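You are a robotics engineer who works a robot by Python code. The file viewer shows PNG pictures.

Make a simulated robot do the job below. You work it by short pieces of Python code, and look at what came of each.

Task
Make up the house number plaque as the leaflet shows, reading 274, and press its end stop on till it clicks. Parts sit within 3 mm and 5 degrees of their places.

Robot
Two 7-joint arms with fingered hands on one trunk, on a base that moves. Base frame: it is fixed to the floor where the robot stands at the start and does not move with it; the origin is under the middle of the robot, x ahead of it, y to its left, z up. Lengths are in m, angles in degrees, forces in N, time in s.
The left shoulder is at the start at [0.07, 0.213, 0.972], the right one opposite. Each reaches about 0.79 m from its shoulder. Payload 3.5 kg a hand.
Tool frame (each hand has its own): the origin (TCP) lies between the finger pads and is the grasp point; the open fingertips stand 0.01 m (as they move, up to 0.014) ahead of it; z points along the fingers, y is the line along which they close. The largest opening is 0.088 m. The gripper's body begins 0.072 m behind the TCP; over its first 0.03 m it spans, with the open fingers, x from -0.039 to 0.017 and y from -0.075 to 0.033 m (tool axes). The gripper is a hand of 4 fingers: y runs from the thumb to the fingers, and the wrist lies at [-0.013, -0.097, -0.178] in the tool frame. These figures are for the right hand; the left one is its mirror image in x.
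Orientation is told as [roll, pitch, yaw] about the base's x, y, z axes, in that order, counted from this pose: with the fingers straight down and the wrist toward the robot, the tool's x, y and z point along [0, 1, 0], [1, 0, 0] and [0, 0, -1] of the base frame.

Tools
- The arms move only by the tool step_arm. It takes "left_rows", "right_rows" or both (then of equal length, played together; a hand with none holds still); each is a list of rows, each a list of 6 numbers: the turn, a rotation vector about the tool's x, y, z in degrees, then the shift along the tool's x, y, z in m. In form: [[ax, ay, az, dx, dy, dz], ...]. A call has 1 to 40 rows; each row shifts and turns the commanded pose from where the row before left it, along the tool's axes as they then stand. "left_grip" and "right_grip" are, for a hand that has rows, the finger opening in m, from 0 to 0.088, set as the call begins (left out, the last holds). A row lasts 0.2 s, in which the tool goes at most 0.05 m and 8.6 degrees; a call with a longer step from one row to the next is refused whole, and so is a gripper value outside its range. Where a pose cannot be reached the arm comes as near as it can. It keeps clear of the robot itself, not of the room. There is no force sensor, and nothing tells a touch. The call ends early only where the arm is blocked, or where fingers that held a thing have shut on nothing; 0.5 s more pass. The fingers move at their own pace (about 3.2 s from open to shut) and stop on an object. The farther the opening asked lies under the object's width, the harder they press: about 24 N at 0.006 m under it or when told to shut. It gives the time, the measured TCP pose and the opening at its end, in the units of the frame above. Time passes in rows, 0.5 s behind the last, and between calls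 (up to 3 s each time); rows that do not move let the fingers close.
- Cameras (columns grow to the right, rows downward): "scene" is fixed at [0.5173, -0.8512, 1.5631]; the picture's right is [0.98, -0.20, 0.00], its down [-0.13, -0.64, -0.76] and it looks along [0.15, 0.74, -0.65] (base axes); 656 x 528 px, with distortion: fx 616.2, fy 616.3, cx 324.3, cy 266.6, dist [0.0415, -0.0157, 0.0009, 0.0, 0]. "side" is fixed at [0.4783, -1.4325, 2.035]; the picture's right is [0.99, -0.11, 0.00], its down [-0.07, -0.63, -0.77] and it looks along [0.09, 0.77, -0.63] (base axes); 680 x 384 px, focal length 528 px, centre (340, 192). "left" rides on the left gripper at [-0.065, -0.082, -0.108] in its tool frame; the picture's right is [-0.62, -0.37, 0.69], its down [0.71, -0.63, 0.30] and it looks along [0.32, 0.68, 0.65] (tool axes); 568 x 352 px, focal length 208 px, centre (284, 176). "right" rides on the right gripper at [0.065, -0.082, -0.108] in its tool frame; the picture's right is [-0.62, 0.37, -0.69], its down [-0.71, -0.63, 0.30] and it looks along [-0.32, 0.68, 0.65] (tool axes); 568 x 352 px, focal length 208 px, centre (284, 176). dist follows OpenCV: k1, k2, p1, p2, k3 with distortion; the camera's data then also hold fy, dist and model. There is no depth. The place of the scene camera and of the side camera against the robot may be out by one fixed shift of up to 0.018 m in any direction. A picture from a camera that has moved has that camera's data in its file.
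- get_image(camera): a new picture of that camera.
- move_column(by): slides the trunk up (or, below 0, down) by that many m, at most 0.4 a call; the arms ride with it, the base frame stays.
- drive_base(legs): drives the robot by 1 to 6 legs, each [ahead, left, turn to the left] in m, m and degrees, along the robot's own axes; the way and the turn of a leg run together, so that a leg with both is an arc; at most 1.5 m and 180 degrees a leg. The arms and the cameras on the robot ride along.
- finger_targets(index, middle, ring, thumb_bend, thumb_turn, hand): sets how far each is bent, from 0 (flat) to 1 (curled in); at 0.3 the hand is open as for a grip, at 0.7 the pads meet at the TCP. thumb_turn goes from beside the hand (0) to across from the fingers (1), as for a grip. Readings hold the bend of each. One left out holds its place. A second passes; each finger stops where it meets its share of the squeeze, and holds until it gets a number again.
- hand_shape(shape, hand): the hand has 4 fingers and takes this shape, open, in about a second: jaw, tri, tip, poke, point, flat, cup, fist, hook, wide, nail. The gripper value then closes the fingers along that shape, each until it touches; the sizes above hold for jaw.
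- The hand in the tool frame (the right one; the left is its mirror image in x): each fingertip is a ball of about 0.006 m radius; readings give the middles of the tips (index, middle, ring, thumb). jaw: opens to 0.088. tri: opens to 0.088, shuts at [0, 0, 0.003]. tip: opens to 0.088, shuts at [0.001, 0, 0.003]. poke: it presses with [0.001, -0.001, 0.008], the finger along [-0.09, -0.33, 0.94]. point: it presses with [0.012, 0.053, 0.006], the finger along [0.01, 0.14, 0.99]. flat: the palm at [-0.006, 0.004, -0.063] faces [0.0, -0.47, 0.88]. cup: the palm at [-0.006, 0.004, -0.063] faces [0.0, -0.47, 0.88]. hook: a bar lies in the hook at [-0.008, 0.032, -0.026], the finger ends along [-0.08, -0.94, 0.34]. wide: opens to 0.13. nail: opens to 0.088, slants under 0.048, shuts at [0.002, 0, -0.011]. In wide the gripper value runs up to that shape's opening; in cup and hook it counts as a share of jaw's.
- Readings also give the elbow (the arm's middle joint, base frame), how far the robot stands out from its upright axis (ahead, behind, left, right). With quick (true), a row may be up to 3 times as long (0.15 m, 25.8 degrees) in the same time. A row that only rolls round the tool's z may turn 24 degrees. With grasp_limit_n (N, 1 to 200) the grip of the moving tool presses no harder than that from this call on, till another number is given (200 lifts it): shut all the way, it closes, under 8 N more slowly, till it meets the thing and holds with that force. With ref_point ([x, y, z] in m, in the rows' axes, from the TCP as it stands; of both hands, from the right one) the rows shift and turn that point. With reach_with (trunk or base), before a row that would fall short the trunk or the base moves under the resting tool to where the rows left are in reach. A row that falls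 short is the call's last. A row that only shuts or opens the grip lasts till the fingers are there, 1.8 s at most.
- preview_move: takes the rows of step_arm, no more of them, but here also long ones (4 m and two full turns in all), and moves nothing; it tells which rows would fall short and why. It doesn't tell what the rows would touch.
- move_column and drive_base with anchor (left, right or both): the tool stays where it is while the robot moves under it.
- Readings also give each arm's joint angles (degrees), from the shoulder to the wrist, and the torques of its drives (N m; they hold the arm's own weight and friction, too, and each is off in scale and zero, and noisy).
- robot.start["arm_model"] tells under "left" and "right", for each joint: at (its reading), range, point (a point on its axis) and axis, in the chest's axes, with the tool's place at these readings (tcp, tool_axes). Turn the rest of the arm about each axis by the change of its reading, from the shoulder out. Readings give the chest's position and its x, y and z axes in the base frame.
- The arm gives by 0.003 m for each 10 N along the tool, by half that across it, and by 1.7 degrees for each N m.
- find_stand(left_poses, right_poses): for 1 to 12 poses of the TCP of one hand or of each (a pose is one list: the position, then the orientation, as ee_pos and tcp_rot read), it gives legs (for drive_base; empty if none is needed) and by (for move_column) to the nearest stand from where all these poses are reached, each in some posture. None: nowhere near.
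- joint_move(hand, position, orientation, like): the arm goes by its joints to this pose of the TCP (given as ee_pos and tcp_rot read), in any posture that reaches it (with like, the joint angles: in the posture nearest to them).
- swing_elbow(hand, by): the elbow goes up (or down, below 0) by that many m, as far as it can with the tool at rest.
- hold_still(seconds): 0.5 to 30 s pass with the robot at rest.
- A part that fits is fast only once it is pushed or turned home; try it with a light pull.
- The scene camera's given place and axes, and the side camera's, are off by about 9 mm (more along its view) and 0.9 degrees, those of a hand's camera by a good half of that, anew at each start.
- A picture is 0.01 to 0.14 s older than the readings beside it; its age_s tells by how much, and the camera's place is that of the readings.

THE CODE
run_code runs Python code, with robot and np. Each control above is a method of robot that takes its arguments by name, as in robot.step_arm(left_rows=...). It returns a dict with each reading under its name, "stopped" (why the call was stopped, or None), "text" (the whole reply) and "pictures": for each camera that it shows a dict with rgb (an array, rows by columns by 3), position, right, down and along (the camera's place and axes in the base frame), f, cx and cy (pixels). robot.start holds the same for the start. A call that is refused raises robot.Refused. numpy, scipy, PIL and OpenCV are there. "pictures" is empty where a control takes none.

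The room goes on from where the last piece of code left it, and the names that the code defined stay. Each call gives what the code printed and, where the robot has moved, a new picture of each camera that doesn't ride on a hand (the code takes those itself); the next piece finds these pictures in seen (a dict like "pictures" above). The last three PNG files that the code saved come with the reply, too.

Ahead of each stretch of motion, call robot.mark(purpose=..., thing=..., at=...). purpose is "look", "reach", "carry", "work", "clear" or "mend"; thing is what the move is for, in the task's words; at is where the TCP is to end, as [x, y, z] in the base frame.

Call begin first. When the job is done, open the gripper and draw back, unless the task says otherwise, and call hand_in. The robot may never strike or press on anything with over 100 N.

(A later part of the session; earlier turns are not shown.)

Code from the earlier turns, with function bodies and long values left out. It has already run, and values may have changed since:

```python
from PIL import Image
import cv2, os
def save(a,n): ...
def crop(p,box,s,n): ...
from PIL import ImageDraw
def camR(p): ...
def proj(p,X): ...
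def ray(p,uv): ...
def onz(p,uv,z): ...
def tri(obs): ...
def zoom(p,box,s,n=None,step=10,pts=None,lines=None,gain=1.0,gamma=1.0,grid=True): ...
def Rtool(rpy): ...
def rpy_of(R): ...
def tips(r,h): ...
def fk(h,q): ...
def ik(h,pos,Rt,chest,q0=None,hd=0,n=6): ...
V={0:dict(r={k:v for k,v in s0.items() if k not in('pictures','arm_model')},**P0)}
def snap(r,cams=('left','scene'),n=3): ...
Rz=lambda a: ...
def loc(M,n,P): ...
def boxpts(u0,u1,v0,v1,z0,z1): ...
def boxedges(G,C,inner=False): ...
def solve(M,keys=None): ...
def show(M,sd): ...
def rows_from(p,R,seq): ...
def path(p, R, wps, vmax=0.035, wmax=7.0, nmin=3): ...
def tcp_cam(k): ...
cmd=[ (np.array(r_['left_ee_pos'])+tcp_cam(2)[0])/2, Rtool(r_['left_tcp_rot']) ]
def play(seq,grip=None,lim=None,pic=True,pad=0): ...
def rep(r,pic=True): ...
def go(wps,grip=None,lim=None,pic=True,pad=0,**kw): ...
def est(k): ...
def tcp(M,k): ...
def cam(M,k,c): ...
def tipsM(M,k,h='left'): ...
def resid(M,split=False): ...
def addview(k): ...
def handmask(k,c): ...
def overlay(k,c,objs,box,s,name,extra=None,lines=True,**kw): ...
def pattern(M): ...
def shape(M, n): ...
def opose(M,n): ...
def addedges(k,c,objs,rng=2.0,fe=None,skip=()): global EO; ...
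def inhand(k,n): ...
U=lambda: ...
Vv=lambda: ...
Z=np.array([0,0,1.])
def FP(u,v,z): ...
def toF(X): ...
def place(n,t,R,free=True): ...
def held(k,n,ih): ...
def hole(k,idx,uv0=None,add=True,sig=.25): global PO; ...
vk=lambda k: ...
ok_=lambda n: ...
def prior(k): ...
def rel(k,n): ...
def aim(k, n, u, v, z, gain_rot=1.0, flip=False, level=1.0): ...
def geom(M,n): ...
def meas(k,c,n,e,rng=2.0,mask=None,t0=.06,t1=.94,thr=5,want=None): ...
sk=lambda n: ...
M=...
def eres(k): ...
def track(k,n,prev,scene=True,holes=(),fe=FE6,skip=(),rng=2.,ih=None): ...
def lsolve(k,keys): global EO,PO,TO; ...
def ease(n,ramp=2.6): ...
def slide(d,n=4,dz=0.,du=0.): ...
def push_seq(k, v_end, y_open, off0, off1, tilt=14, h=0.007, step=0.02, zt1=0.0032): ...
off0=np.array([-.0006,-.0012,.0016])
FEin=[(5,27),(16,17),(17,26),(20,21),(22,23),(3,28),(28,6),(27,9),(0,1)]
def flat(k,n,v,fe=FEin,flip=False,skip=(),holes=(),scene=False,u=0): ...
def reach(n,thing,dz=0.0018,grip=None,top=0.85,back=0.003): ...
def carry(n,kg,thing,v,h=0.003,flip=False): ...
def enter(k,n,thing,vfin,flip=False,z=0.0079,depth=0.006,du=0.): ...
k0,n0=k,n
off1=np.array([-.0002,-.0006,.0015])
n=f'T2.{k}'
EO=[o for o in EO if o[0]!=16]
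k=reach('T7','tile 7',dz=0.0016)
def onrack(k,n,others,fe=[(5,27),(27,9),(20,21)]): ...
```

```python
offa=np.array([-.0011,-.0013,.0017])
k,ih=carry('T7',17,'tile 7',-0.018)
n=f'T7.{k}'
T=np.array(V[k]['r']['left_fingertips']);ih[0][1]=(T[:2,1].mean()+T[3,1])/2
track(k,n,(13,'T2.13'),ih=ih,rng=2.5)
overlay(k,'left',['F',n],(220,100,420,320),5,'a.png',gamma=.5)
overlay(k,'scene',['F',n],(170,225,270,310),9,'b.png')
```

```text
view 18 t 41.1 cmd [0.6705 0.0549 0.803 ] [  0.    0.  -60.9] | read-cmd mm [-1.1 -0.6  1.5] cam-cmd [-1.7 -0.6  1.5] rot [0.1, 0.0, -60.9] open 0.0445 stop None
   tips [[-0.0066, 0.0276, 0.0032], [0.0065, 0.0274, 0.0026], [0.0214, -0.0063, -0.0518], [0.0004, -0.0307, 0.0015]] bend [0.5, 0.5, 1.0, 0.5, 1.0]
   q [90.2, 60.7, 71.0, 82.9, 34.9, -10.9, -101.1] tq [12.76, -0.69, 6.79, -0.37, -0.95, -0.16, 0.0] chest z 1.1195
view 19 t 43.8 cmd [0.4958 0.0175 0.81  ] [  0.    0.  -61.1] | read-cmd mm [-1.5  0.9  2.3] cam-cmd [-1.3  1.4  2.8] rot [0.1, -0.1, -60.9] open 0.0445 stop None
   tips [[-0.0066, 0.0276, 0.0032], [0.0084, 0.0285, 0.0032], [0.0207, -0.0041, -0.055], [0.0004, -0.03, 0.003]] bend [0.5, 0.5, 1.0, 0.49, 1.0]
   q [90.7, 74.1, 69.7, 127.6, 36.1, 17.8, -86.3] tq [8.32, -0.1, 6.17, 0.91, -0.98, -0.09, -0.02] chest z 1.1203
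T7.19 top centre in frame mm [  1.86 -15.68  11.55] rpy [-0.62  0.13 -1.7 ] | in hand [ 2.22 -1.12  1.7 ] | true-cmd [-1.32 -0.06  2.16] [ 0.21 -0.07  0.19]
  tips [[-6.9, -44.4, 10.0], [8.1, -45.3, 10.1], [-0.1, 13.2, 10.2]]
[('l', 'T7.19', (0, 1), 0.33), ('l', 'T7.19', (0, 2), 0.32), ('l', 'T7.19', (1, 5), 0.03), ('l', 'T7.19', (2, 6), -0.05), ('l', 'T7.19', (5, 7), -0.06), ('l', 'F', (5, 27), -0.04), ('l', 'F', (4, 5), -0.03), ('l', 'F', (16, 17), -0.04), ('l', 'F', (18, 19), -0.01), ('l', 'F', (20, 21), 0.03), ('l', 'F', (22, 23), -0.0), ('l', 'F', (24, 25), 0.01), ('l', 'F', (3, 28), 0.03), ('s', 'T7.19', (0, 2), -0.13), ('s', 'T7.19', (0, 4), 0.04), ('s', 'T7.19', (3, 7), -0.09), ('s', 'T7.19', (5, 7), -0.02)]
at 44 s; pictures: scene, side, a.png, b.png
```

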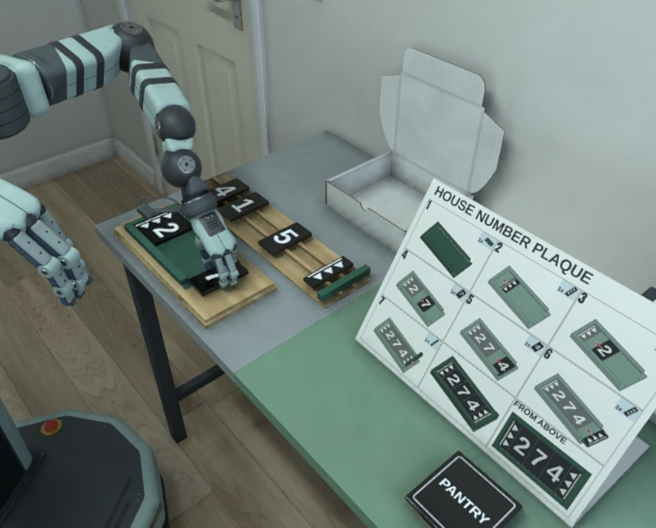

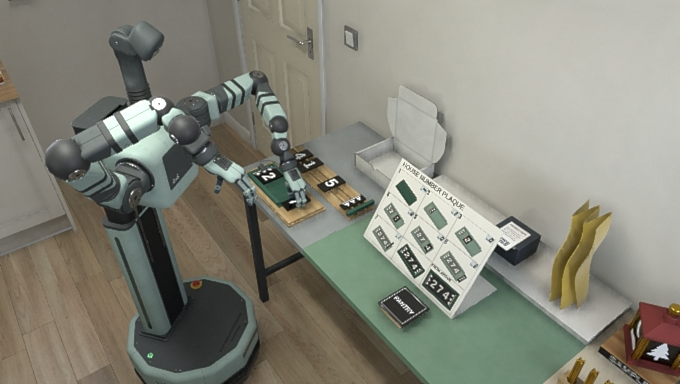

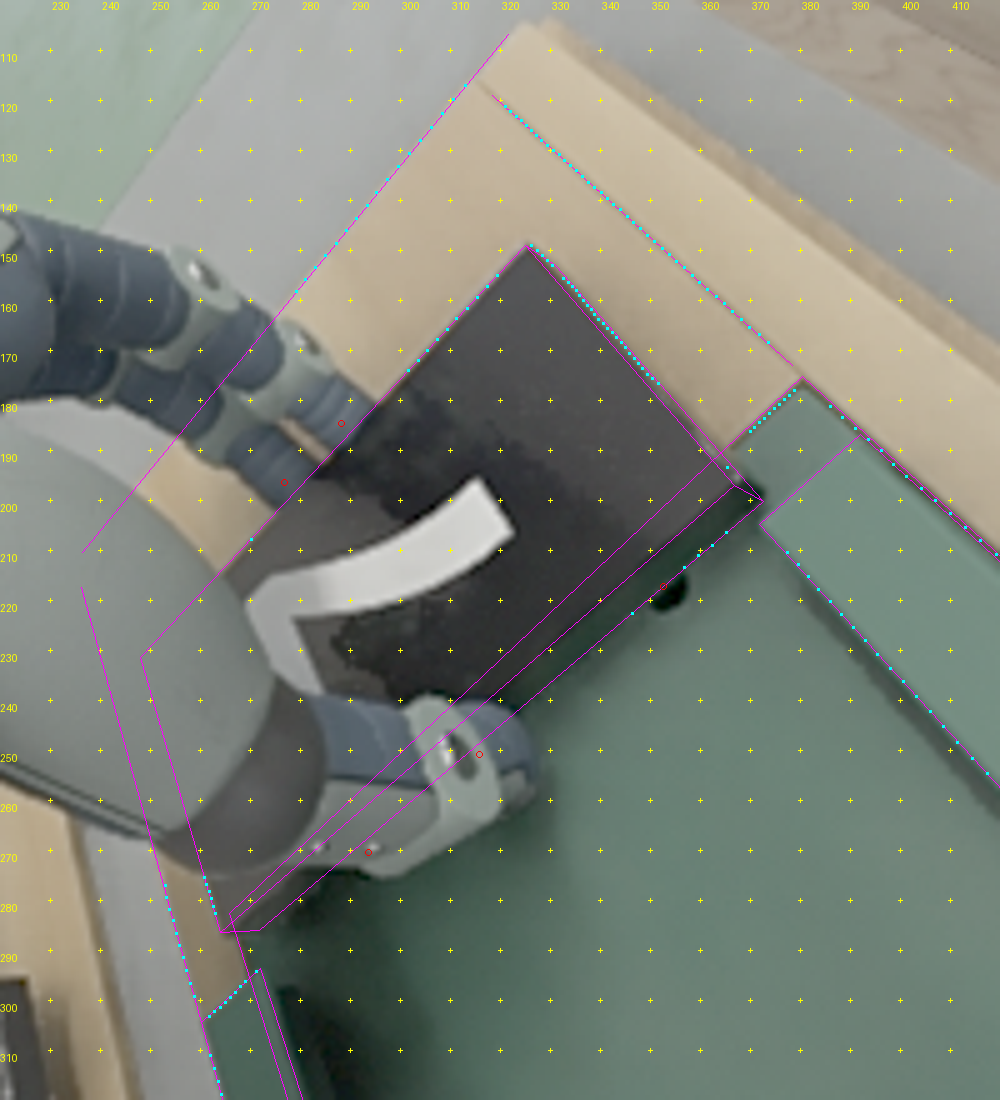

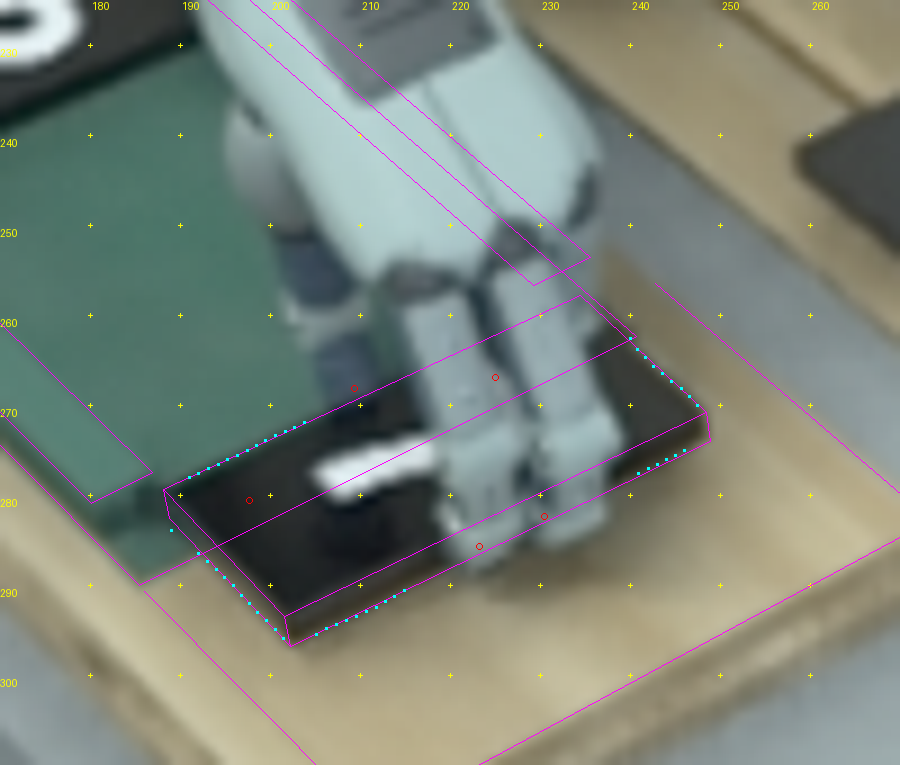

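```python
def enter(k,n,thing,vfin,flip=False,z=0.0079,depth=0.006,du=0.):
    w2=(M['wt'] if n[0]=='T' else M['wb'])/2;v=toF(opose(M,n)[0])[1]
    robot.mark(purpose='work',thing=thing,at=FP(0,vfin,0.809).tolist())
    v1=max(v+.0005,M['v0']-w2-0.0035);D=M['v0']-w2+depth-v1
    w=aim(k,n,du,v1,z,level=.7,gain_rot=.95,flip=flip);Rw=Rtool(w[1])
    return play([(w[0],Rw)]+[(w[0]+d*D*Vv(),Rw) for d in(.06,.22,.45,.75,1)])
k0,n0=k,n
k=enter(k0,n0,'tile 7',0.124,du=-0.0001);n=f'T7.{k}'
track(k,n,(k0,n0))
overlay(k,'left',['F',n],(220,100,420,320),5,'a.png',gamma=.5)
```

```text
view 20 t 45.2 cmd [0.488  0.0278 0.8063] [  0.1   0.4 -59.5] | read-cmd mm [-0.3 -2.6  2.4] cam-cmd [-0.4 -1.3  2.6] rot [0.1, 0.5, -59.5] open 0.0445 stop None
   tips [[-0.0066, 0.0276, 0.0032], [0.0083, 0.0293, 0.0033], [0.0207, -0.0041, -0.055], [0.0003, -0.0288, 0.0025]] bend [0.5, 0.5, 1.0, 0.5, 1.0]
   q [90.4, 75.8, 69.0, 129.3, 36.1, 19.5, -85.6] tq [6.62, -0.07, 4.29, 1.97, -0.1, -0.36, -0.04] chest z 1.1203
T7.20 top centre in frame mm [-0.07 -5.37  8.21] rpy [-0.53  0.34  1.82] | in hand [ 1.89 -0.71  1.87] | true-cmd [ 0.04 -1.78  2.66] [-0.12  0.13  0.09]
  tips [[-7.7, -33.9, 6.6], [7.2, -35.2, 6.5], [-2.5, 22.7, 7.9]]
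[('l', 'T7.20', (0, 1), 0.28), ('l', 'T7.20', (0, 2), 0.31), ('l', 'T7.20', (1, 5), 0.1), ('l', 'T7.20', (2, 6), -0.1), ('l', 'F', (5, 27), -0.12), ('l', 'F', (4, 5), 0.08), ('l', 'F', (16, 17), 0.21), ('l', 'F', (18, 19), -0.18), ('l', 'F', (20, 21), 0.13), ('l', 'F', (22, 23), 0.07), ('l', 'F', (24, 25), 0.13), ('l', 'F', (3, 28), -0.35), ('s', 'T7.20', (0, 2), -0.19), ('s', 'T7.20', (0, 4), 0.11), ('s', 'T7.20', (3, 7), -0.09), ('s', 'T7.20', (5, 7), -0.08)]
at 45 s; pictures: scene, side, a.png
```

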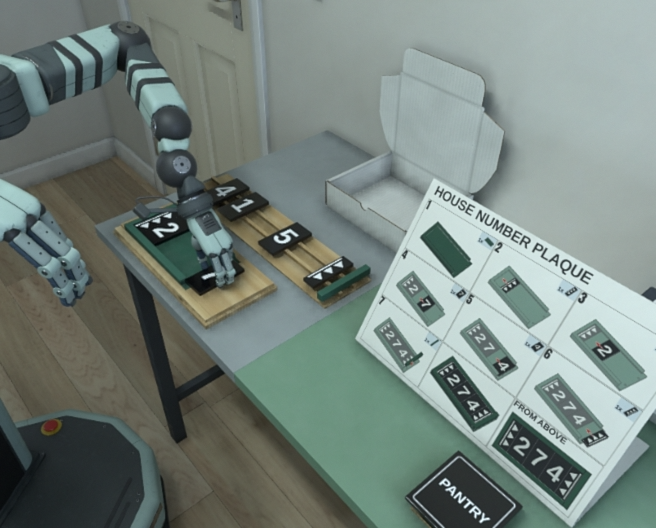

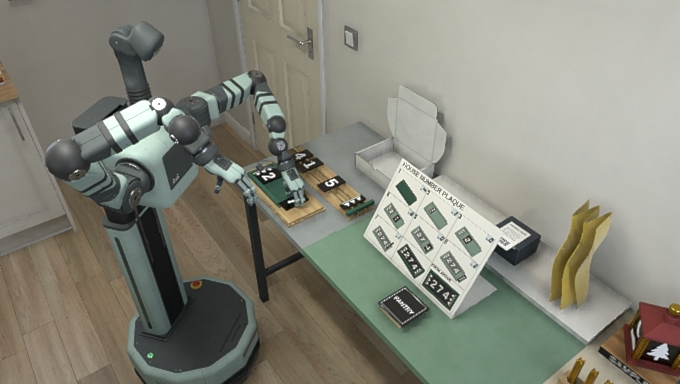

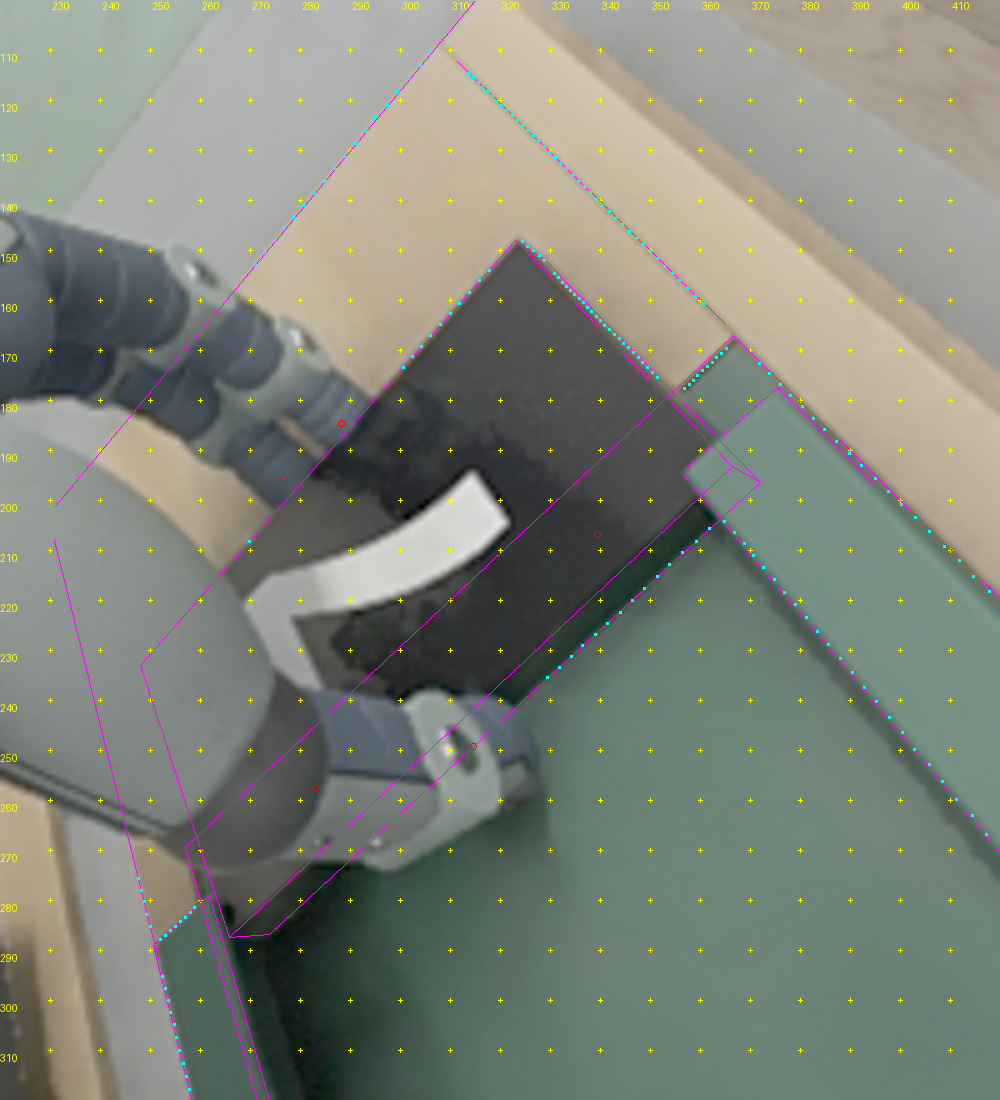

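```python
def force(k,kref):
    r=V[k]['r'];q=np.array(r['left_joint angles']);J=np.array([(fk('left',q+np.eye(7)[i]*.01)[0]-fk('left',q)[0])/np.radians(.01) for i in range(7)])@Rz(-23).T
    dt=np.array(r['left_joint torques'])-np.mean([V[j]['r']['left_joint torques'] for j in kref],axis=0)
    w=1/np.array([.45,.45,.3,.3,.1,.1,.05]);F=np.linalg.lstsq(J*w[:,None],-dt*w,rcond=None)[0];return (F@Rz(M['F_a'])).round(1)
print('force on hand (u,v,z)',force(20,[19]),force(14,[13]),force(15,[13]),force(8,[6,7]))
print((toF(geom(M,n))*1e3).round(1))
zoom(V[20]['left'],(335,155,395,220),16,'a.png',gamma=.5)
overlay(20,'scene',['F',n],(170,245,260,305),13,'b.png',gamma=.5)
zoom(V[20]['left'],(240,255,300,320),16,'c.png',gamma=.45)
```

```text
force on hand (u,v,z) [ 1.7 -2.7  2.3] [ 0.2 -0.8  0.2] [0.8 0.9 2.3] [0.6 0.3 3. ]
[[-48.8 -31.5   0.7]
 [-48.8 -31.4   8.7]
 [-50.4  17.5   0.3]
 [-50.3  17.5   8.3]
 [ 50.1 -28.3   0.1]
 [ 50.2 -28.3   8.1]
 [ 48.6  20.6  -0.3]
 [ 48.6  20.7   7.7]]
at 45 s; pictures: a.png, b.png, c.png
```

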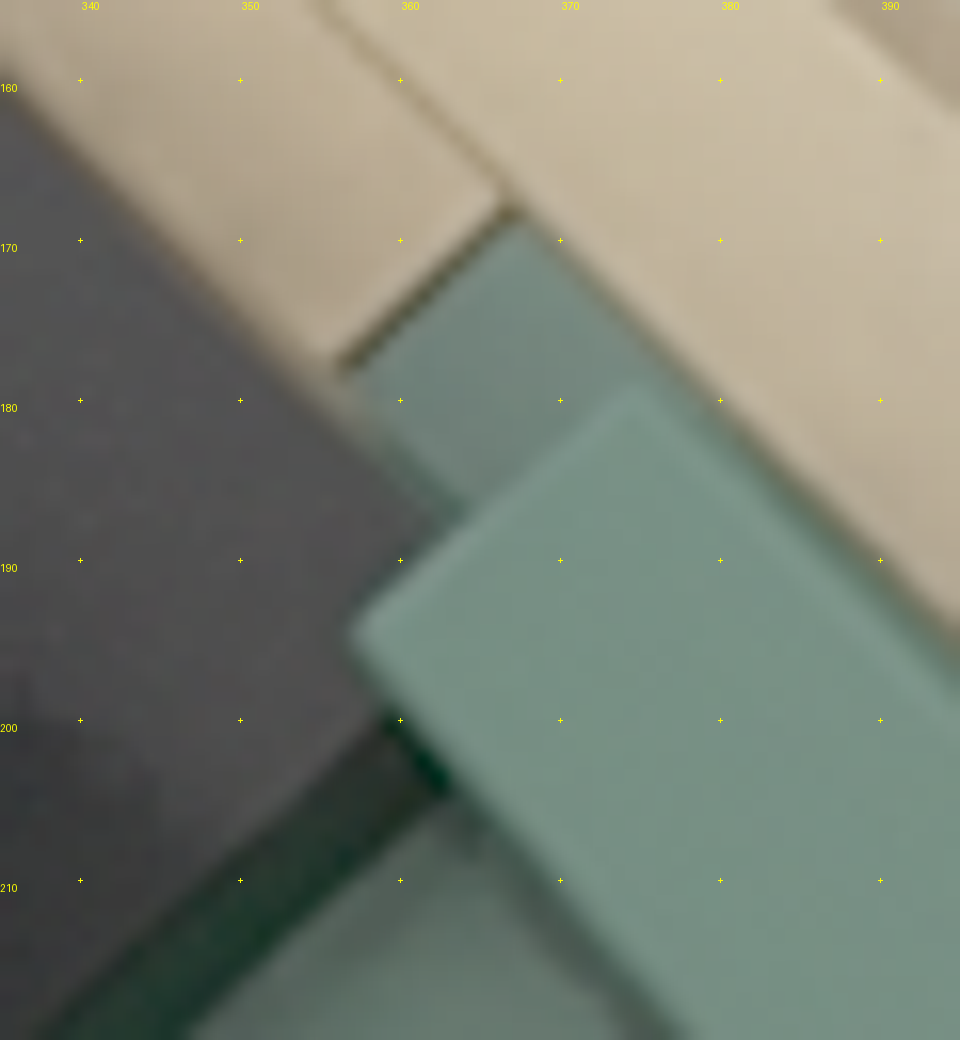

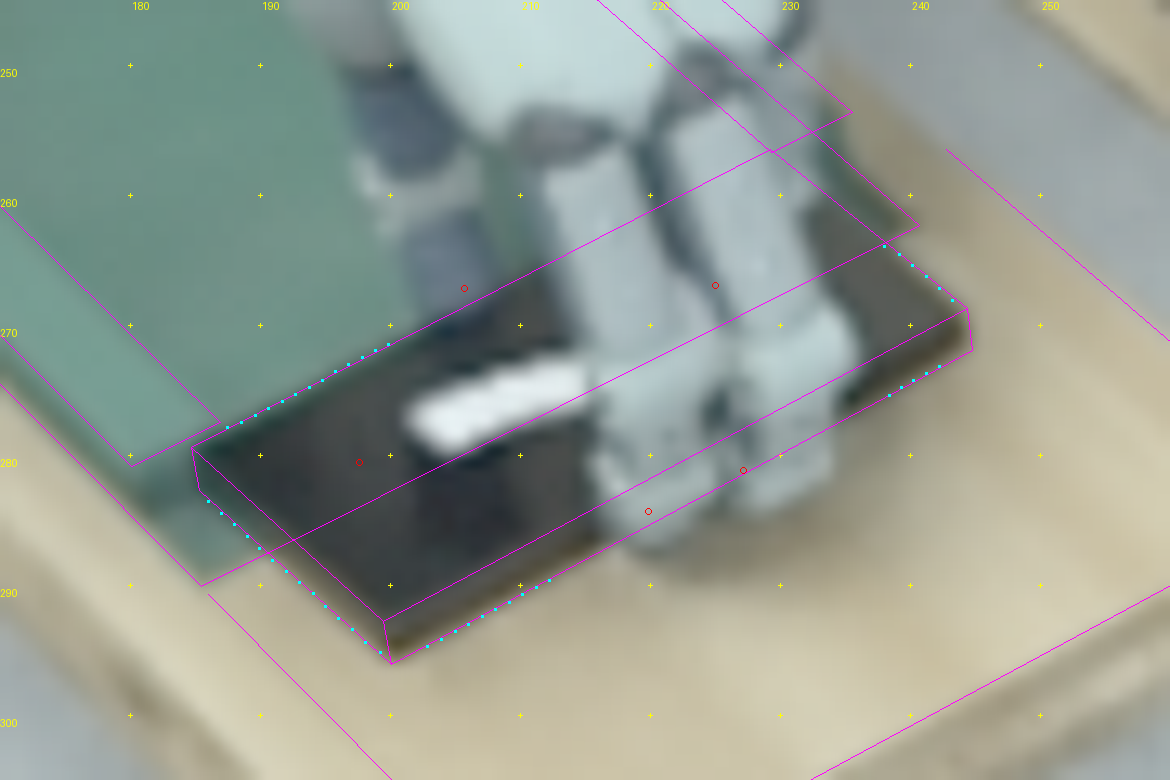

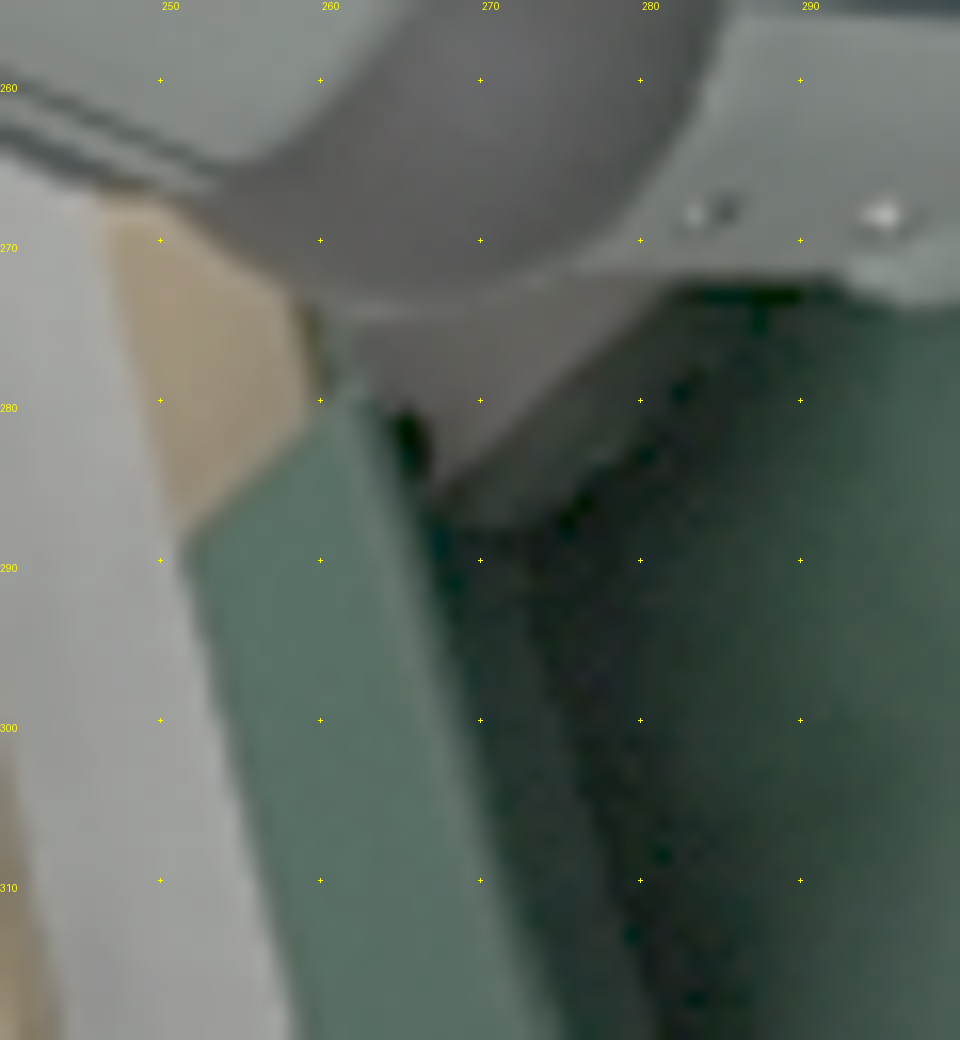

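```python
R1=Rz(-1.2)@cmd[1];p1=cmd[0]+0.0007*U()
k0,n0=k,n
k=play([(p1+d*Vv(),R1) for d in(-.0018,-.0012,.001,.004,.007)]);n=f'T7.{k}'
track(k,n,(k0,n0));print(force(k,[19]));print((toF(geom(M,n))[[3,7]]*1e3).round(1))
overlay(k,'left',['F',n],(220,100,420,320),5,'a.png',gamma=.5)
```

```text
view 21 t 46.7 cmd [0.4852 0.0342 0.8063] [  0.1   0.4 -60.7] | read-cmd mm [-1.4 -0.8  1.6] cam-cmd [-0.8 -1.7  3.7] rot [0.0, 0.3, -61.0] open 0.0445 stop None
   tips [[-0.0066, 0.0276, 0.0032], [0.0081, 0.0283, 0.0036], [0.0207, -0.0041, -0.055], [0.0015, -0.0302, 0.0019]] bend [0.5, 0.5, 1.0, 0.51, 1.0]
   q [90.5, 77.7, 68.6, 129.7, 35.6, 17.8, -88.4] tq [7.4, -0.59, 5.08, 0.74, -0.42, 0.05, 0.0] chest z 1.1204
T7.21 top centre in frame mm [-0.18  3.02  8.39] rpy [-0.58  0.27 -1.33] | in hand [ 2.03 -1.09  1.51] | true-cmd [-1.33 -1.33  2.48] [-0.1  -0.02 -0.24]
  tips [[-8.7, -25.7, 6.5], [6.0, -26.3, 6.1], [-0.8, 32.1, 8.2]]
[('l', 'T7.21', (0, 1), 0.32), ('l', 'T7.21', (0, 2), 0.39), ('l', 'T7.21', (1, 5), -0.01), ('l', 'T7.21', (2, 6), -0.03), ('l', 'T7.21', (5, 7), -0.02), ('l', 'F', (5, 27), -0.05), ('l', 'F', (4, 5), 0.02), ('l', 'F', (16, 17), 0.26), ('l', 'F', (18, 19), -0.13), ('l', 'F', (20, 21), 0.27), ('l', 'F', (22, 23), 0.06), ('l', 'F', (3, 28), -0.32), ('s', 'T7.21', (0, 2), -0.16), ('s', 'T7.21', (0, 4), 0.07), ('s', 'T7.21', (3, 7), -0.14), ('s', 'T7.21', (5, 7), -0.1)]
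[-0.2  0.   3.7]
[[-49.1  28.6   8.4]
 [ 49.9  26.3   7.9]]
at 47 s; pictures: scene, side, a.png
```

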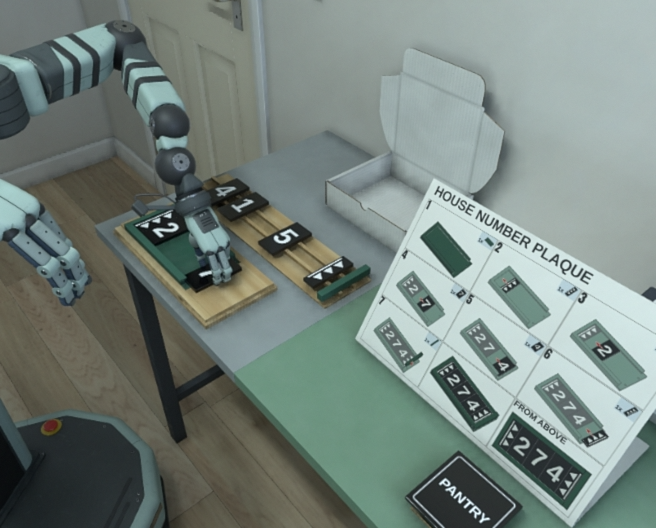

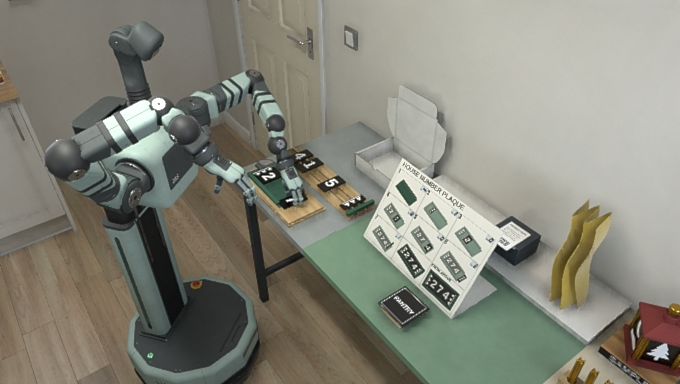

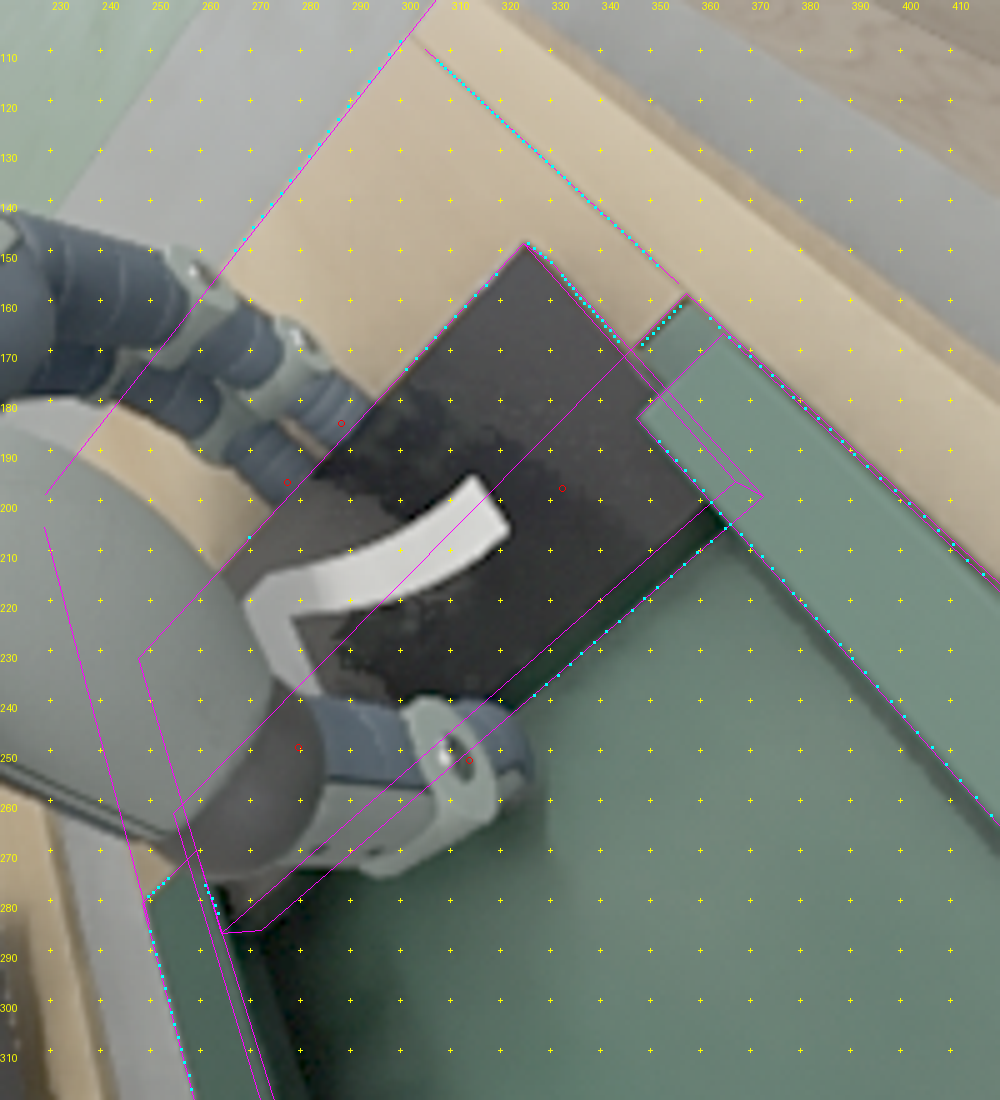

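```python
R1=Rz(1.2)@cmd[1]
k=play([(p,R1) for p,_ in slide(0.025,dz=0.0004,du=0.0002)],pic=False)
off0=np.array([-.0009,-.0010,.0019]);off1=np.array([-.0005,-.0004,.0020])
k=play(push_seq(k,0.0930,0.0368,off0,off1,h=0.0072),grip=0.061)
def frame_only(k,fe=FEin):
    addview(k)
    for it in range(2): addedges(k,'left',['F'],fe=fe,rng=2.5);lsolve(k,vk(k))
    print('tips',(toF(tipsM(M,k)[[0,1,3]])*1e3).round(1).tolist(),'true-cmd',((tcp(M,k)[0]-V[k]['cmd'][0])*1e3).round(2));eres(k)
def ortho(k,c,z,ur=(-.08,.08),vr=(-.03,.25),s=4500,name='o.png',gamma=.6):
    p=cam(M,k,c);vs=np.arange(vr[1],vr[0],-1/s);us=np.arange(ur[1],ur[0],-1/s);vv,uu=np.meshgrid(vs,us)
    X=loc(M,'F',np.c_[uu.ravel(),vv.ravel(),np.full(uu.size,M['zf']+z)]);q=(proj(p,X)-.5).astype(np.float32);q[(X-p['position'])@p['along']<.01]=-10
    q=q.reshape(uu.shape+(2,));a=cv2.remap(p['rgb'],q[...,0],q[...,1],cv2.INTER_CUBIC);im=Image.fromarray((255*(a/255.)**gamma).astype(np.uint8));d=ImageDraw.Draw(im)
    for v in np.arange(np.ceil(vr[0]*100),vr[1]*100)/100:
        x=(vr[1]-v)*s;d.text((x+2,2),str(int(round(v*1e3))),fill=(255,255,0))
        for u in np.arange(np.ceil(ur[0]*100),ur[1]*100)/100:
            y=(ur[1]-u)*s;d.line([x-1,y,x+1,y],fill=(255,255,0));d.text((2,y),str(int(round(u*1e3))),fill=(255,255,0))
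    im.save(name)
frame_only(k);ortho(k,'left',0.008)
```

```text
view 22 t 47.7 cmd [0.4733 0.0562 0.8067] [  0.1   0.4 -59.5] | read-cmd mm [ 0.6 -0.5  1.9] cam-cmd [-1.8 -0.1  3.3] rot [0.0, 0.4, -59.7] open 0.0445 stop None
   tips [[-0.0066, 0.0276, 0.0032], [0.0075, 0.0291, 0.0035], [0.0207, -0.0041, -0.055], [0.0015, -0.0302, 0.0019]] bend [0.5, 0.5, 1.0, 0.51, 1.0]
   q [90.7, 83.6, 67.6, 132.8, 35.5, 17.8, -90.6] tq [7.08, -0.85, 5.69, 1.37, -0.92, -0.08, 0.01] chest z 1.1203
view 23 t 51.0 cmd [0.4255 0.1448 0.8161] [  0.   14.  -61.1] | read-cmd mm [-1.1 -1.3  2.4] cam-cmd [-2.  -0.8  2.9] rot [-0.2, 13.9, -61.2] open 0.0632 stop None
   tips [[-0.0067, 0.0363, 0.0038], [0.0071, 0.0374, 0.0032], [0.0208, -0.0059, -0.0469], [-0.0004, -0.0382, 0.0028]] bend [0.41, 0.41, 0.95, 0.42, 0.99]
   q [98.1, 95.7, 70.7, 138.6, 59.5, 9.9, -89.6] tq [3.33, -1.0, 4.41, 1.14, 0.02, -0.19, -0.05] chest z 1.1204
tips [[-6.8, 94.0, 7.1], [7.0, 92.8, 7.4], [-0.5, 166.1, 25.9]] true-cmd [-0.8  -0.1   2.27]
[('l', 'F', (16, 17), 0.32), ('l', 'F', (17, 26), 0.14), ('l', 'F', (20, 21), 0.08), ('l', 'F', (22, 23), 0.18), ('l', 'F', (3, 28), -0.78), ('l', 'F', (28, 6), -0.07), ('l', 'F', (27, 9), 0.08), ('l', 'F', (0, 1), -0.02)]
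at 51 s; pictures: scene, side, o.png
```

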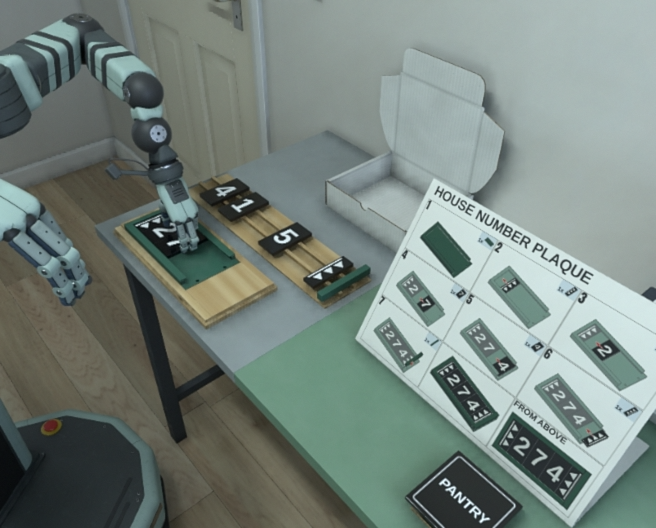

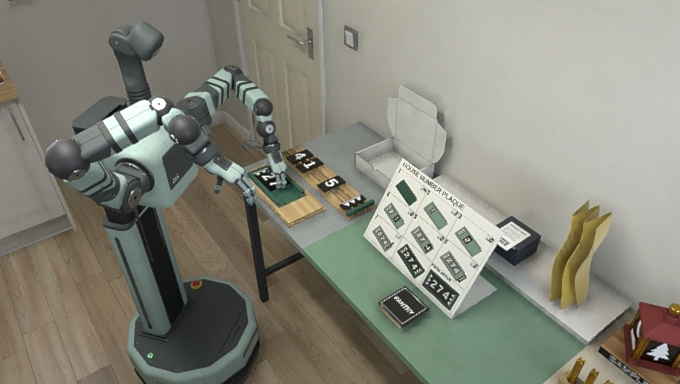

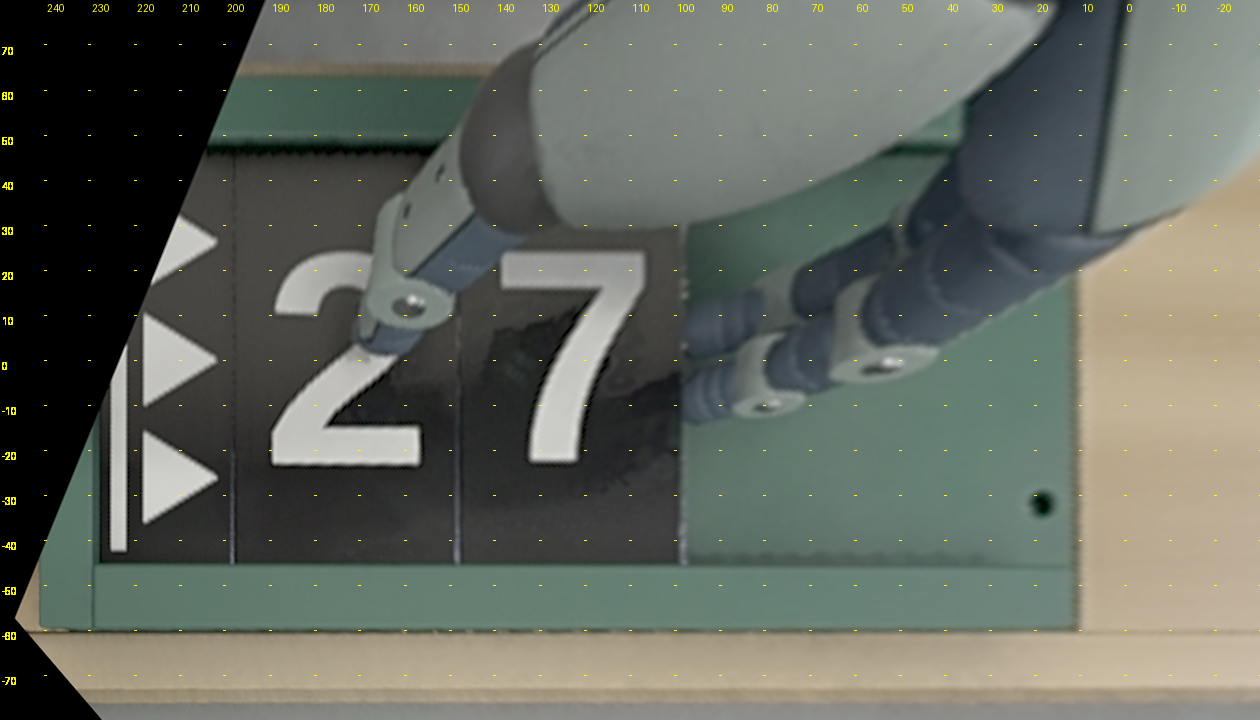

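```python
EO=[o for o in EO if o[0]!=23]
offr=np.array([-.0013,-.0009,.0012])
k=reach('T4','tile 4',dz=0.0018)
onrack(k,'T4',['T1','T5'],fe=[(5,27),(27,9),(10,11)])
overlay(k,'left',['F','T5','T4','T1'],(200,60,480,330),4,'a.png',gamma=.5)
```

```text
view 24 t 54.3 cmd [0.5288 0.3103 0.8033] [  0.    0.  -61.2] | read-cmd mm [-1.5 -0.1  1.6] cam-cmd [-2.3  0.4  3.9] rot [-0.1, 0.1, -61.5] open 0.0622 stop None
   tips [[-0.0062, 0.0362, 0.0047], [0.0083, 0.0377, 0.0026], [0.0208, -0.0059, -0.0469], [-0.0004, -0.0382, 0.0028]] bend [0.43, 0.42, 0.95, 0.42, 0.99]
   q [96.8, 105.4, 69.1, 94.9, 50.2, -24.3, -134.1] tq [3.12, -1.66, 6.63, 0.4, -0.51, -0.28, 0.03] chest z 1.1202
in hand [-0.21  0.5   0.86] true-cmd [-1.36 -0.36  0.26]
[('l', 'T4', (0, 1), -0.13), ('l', 'T4', (0, 2), 0.24), ('l', 'T4', (1, 5), -0.2), ('l', 'T4', (2, 6), 0.39), ('l', 'T4', (6, 7), 0.16), ('l', 'T1', (0, 1), -0.44), ('l', 'T1', (0, 2), 0.4), ('l', 'T1', (1, 5), -0.47), ('l', 'T5', (0, 2), -0.51), ('l', 'T5', (1, 5), 0.13), ('l', 'T5', (2, 6), -0.37), ('l', 'T5', (5, 7), 0.29), ('l', 'F', (5, 27), -0.21), ('l', 'F', (27, 9), -0.55), ('l', 'F', (10, 11), 0.01)]
at 54 s; pictures: scene, side, a.png
```

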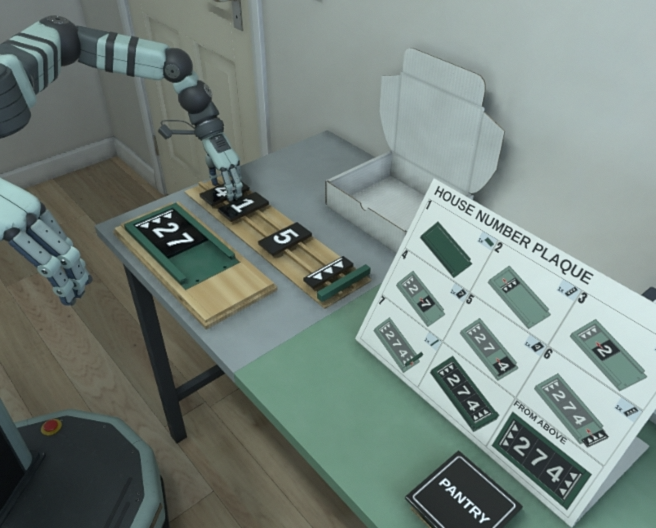

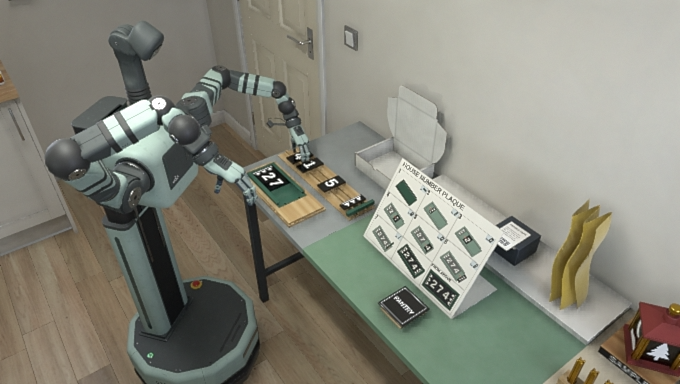

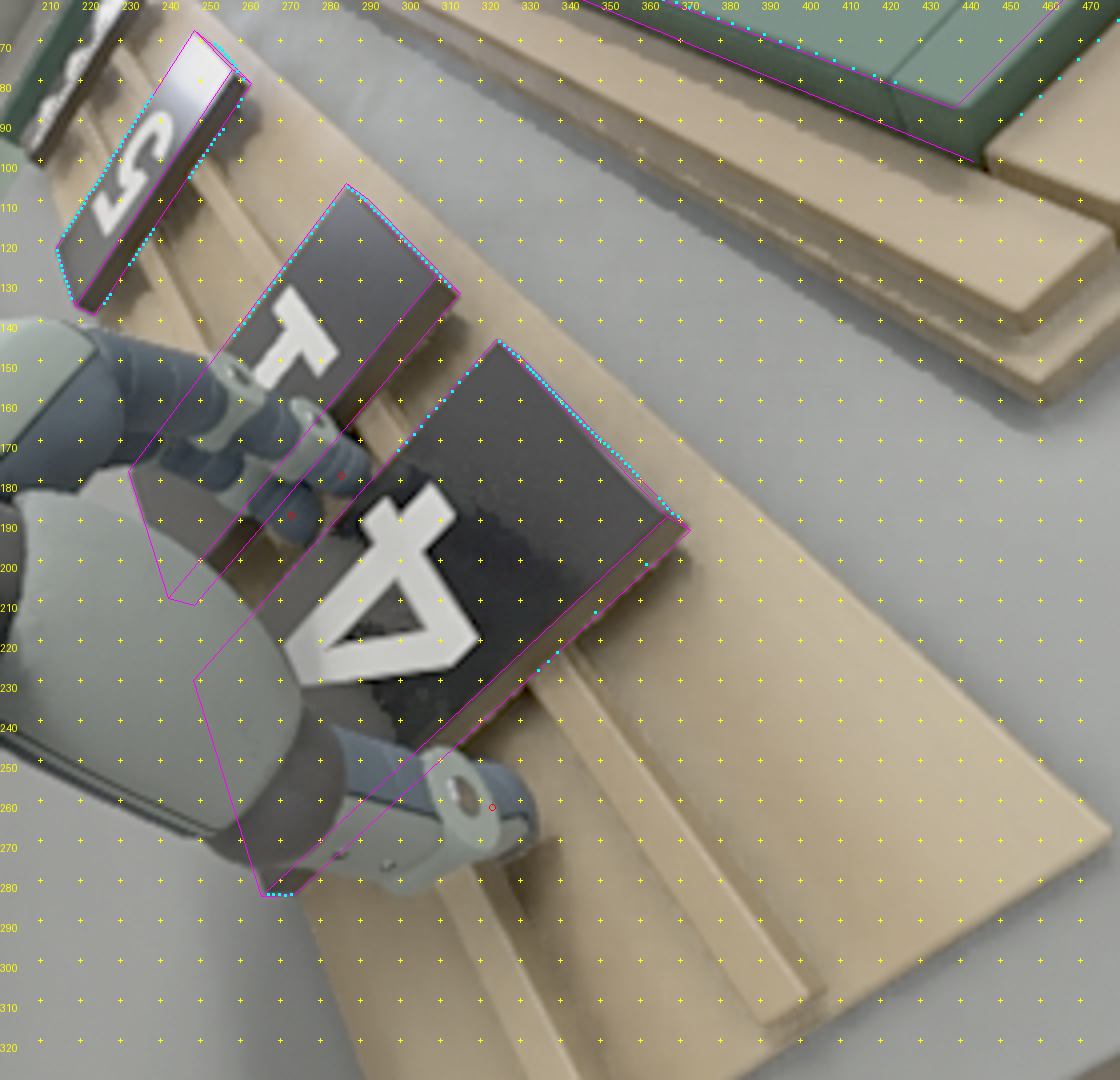

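```python
def carry(n,kg,thing,v,h=0.003,dz=0.):
    k=play([(cmd[0]+dz*Z,cmd[1])],grip=0.0,lim=9,pad=3)
    w=M['wt'] if n[0]=='T' else M['wb']
    assert abs(V[k]['r']['left_opening']-w)<0.007
    ih=inhand(kg,n);ih[0][2]+=dz;y=[0,0,M['F_a']-90];g=FP(0,v,M['zf']+M['tt']+h)-Rtool(y)@(ih[0]*[1,0,1])-offa
    robot.mark(purpose='carry',thing=thing,at=(g+offa-h*Z).tolist())
    mid=(cmd[0]+g)/2;mid[2]=.850
    k=go([(cmd[0]+0.028*Z,rpy_of(cmd[1])),(mid,y),(g+0.022*Z-.003*Vv(),y),(g,y)],vmax=0.028)
    return k,ih
k,ih=carry('T4',24,'tile 4',-0.018,dz=0.0010)
n=f'T4.{k}'
T=np.array(V[k]['r']['left_fingertips']);ih[0][1]=(T[:2,1].mean()+T[3,1])/2
track(k,n,(13,'T2.13'),ih=ih,rng=2.5)
overlay(k,'left',['F',n],(220,100,420,320),5,'a.png',gamma=.5)
overlay(k,'scene',['F',n],(170,225,270,310),9,'b.png')
```

```text
view 25 t 57.1 cmd [0.5288 0.3103 0.8043] [  0.    0.  -61.2] | read-cmd mm [-0.3  0.6  1.5] cam-cmd [-1.2 -0.4  2.3] rot [0.0, 0.1, -61.5] open 0.0441 stop None
   tips [[-0.0066, 0.029, 0.0037], [0.0074, 0.0284, 0.0038], [0.0216, -0.0053, -0.055], [0.0005, -0.0289, 0.0038]] bend [0.49, 0.49, 1.0, 0.5, 1.0]
   q [96.8, 105.4, 69.3, 94.9, 50.4, -24.3, -134.1] tq [1.51, -1.26, 5.59, -0.1, -0.2, -0.18, -0.05] chest z 1.1202
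view 26 t 58.2 cmd [0.4967 0.0179 0.8101] [  0.    0.  -61.1] | read-cmd mm [ 28.9 266.4  32.6] cam-cmd [ 27.3 268.1  31.1] rot [0.0, 0.2, -61.5] open 0.022 stop stopped in row 4 (left hand): the held thing left the tool; the commanded pose is now the measured one
   tips [[-0.0068, 0.0188, 0.0041], [0.0081, 0.0176, 0.0042], [0.0214, -0.0059, -0.0477], [0.0003, -0.0163, 0.0021]] bend [0.58, 0.59, 0.96, 0.6, 1.0]
   q [98.9, 106.9, 76.0, 102.2, 57.2, -20.9, -128.6] tq [2.7, -2.66, 6.45, 0.16, -0.72, -0.36, -0.02] chest z 1.1209
Traceback (most recent call last):
  File "code36", line 11, in <module>
    k,ih=carry('T4',24,'tile 4',-0.018,dz=0.0010)
         ~~~~~^^^^^^^^^^^^^^^^^^^^^^^^^^^^^^^^^^^
  File "code36", line 9, in carry
    k=go([(cmd[0]+0.028*Z,rpy_of(cmd[1])),(mid,y),(g+0.022*Z-.003*Vv(),y),(g,y)],vmax=0.028)
  File "code12", line 25, in go
    def go(wps,grip=None,lim=None,pic=True,pad=0,**kw): return play(path(cmd[0],cmd[1],wps,**kw),grip,lim,pic,pad)
                                                               ~~~~^^^^^^^^^^^^^^^^^^^^^^^^^^^^^^^^^^^^^^^^^^^^^^^
  File "code12", line 18, in play
    if r['stopped']: raise RuntimeError(r['text'])
                     ^^^^^^^^^^^^^^^^^^^^^^^^^^^^^
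RuntimeError: time: 58.2
left_ee_pos: [0.5256, 0.2843, 0.8427]
left_tcp_rot: [0.0, 0.2, -61.5]
left_opening: 0.022
left_shape: tri
left_bend: [0.58, 0.59, 0.96, 0.6, 1.0]
left_fingertips: [[-0.0068, 0.0188, 0.0041], [0.0081, 0.0176, 0.0042], [0.0214, -0.0059, -0.0477], [0.0003, -0.0163, 0.0021]]
left_joint angles: [98.9, 106.9, 76.0, 102.2, 57.2, -20.9, -128.6]
left_joint torques: [2.7, -2.66, 6.45, 0.16, -0.72, -0.36, -0.02]
left_elbow: [0.2376, 0.4323, 1.1056]
right_ee_pos: [0.3454, -0.3991, 1.2001]
right_tcp_rot: [0.0, 0.2, -23.0]
right_opening: 0.0878
right_shape: jaw
right_bend: [0.3, 0.3, 0.3, 0.3, 0.97]
right_fingertips: [[0.0051, 0.0493, 0.0018], [-0.0093, 0.0501, 0.0023], [-0.0223, 0.0496, 0.0], [0.0, -0.05, 0.001]]
right_joint angles: [169.7, 39.0, 52.9, 108.1, 72.8, -28.0, -27.2]
right_joint torques: [8.42, -3.13, 5.33, -3.96, -0.27, 0.36, 0.11]
right_elbow: [0.0004, -0.4254, 1.3592]
left joints allow a turn about the tool's z of: [30.0, -90.0]
trunk travel left (down, up): [-0.684, 0.156]
robot x, y, heading: [0.0301, -0.0252, -23.0]
stands out: [0.5, 0.265, 0.598, 0.455]
chest position: [0.033, -0.0259, 1.1209]
chest axes: [[0.9203, -0.3911, -0.0016], [0.3911, 0.9203, -0.0006], [0.0017, -0.0001, 1.0]]
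stopped in row 4 (left hand): the held thing left the tool; the commanded pose is now the measured one
at 59 s; pictures: scene, side
```

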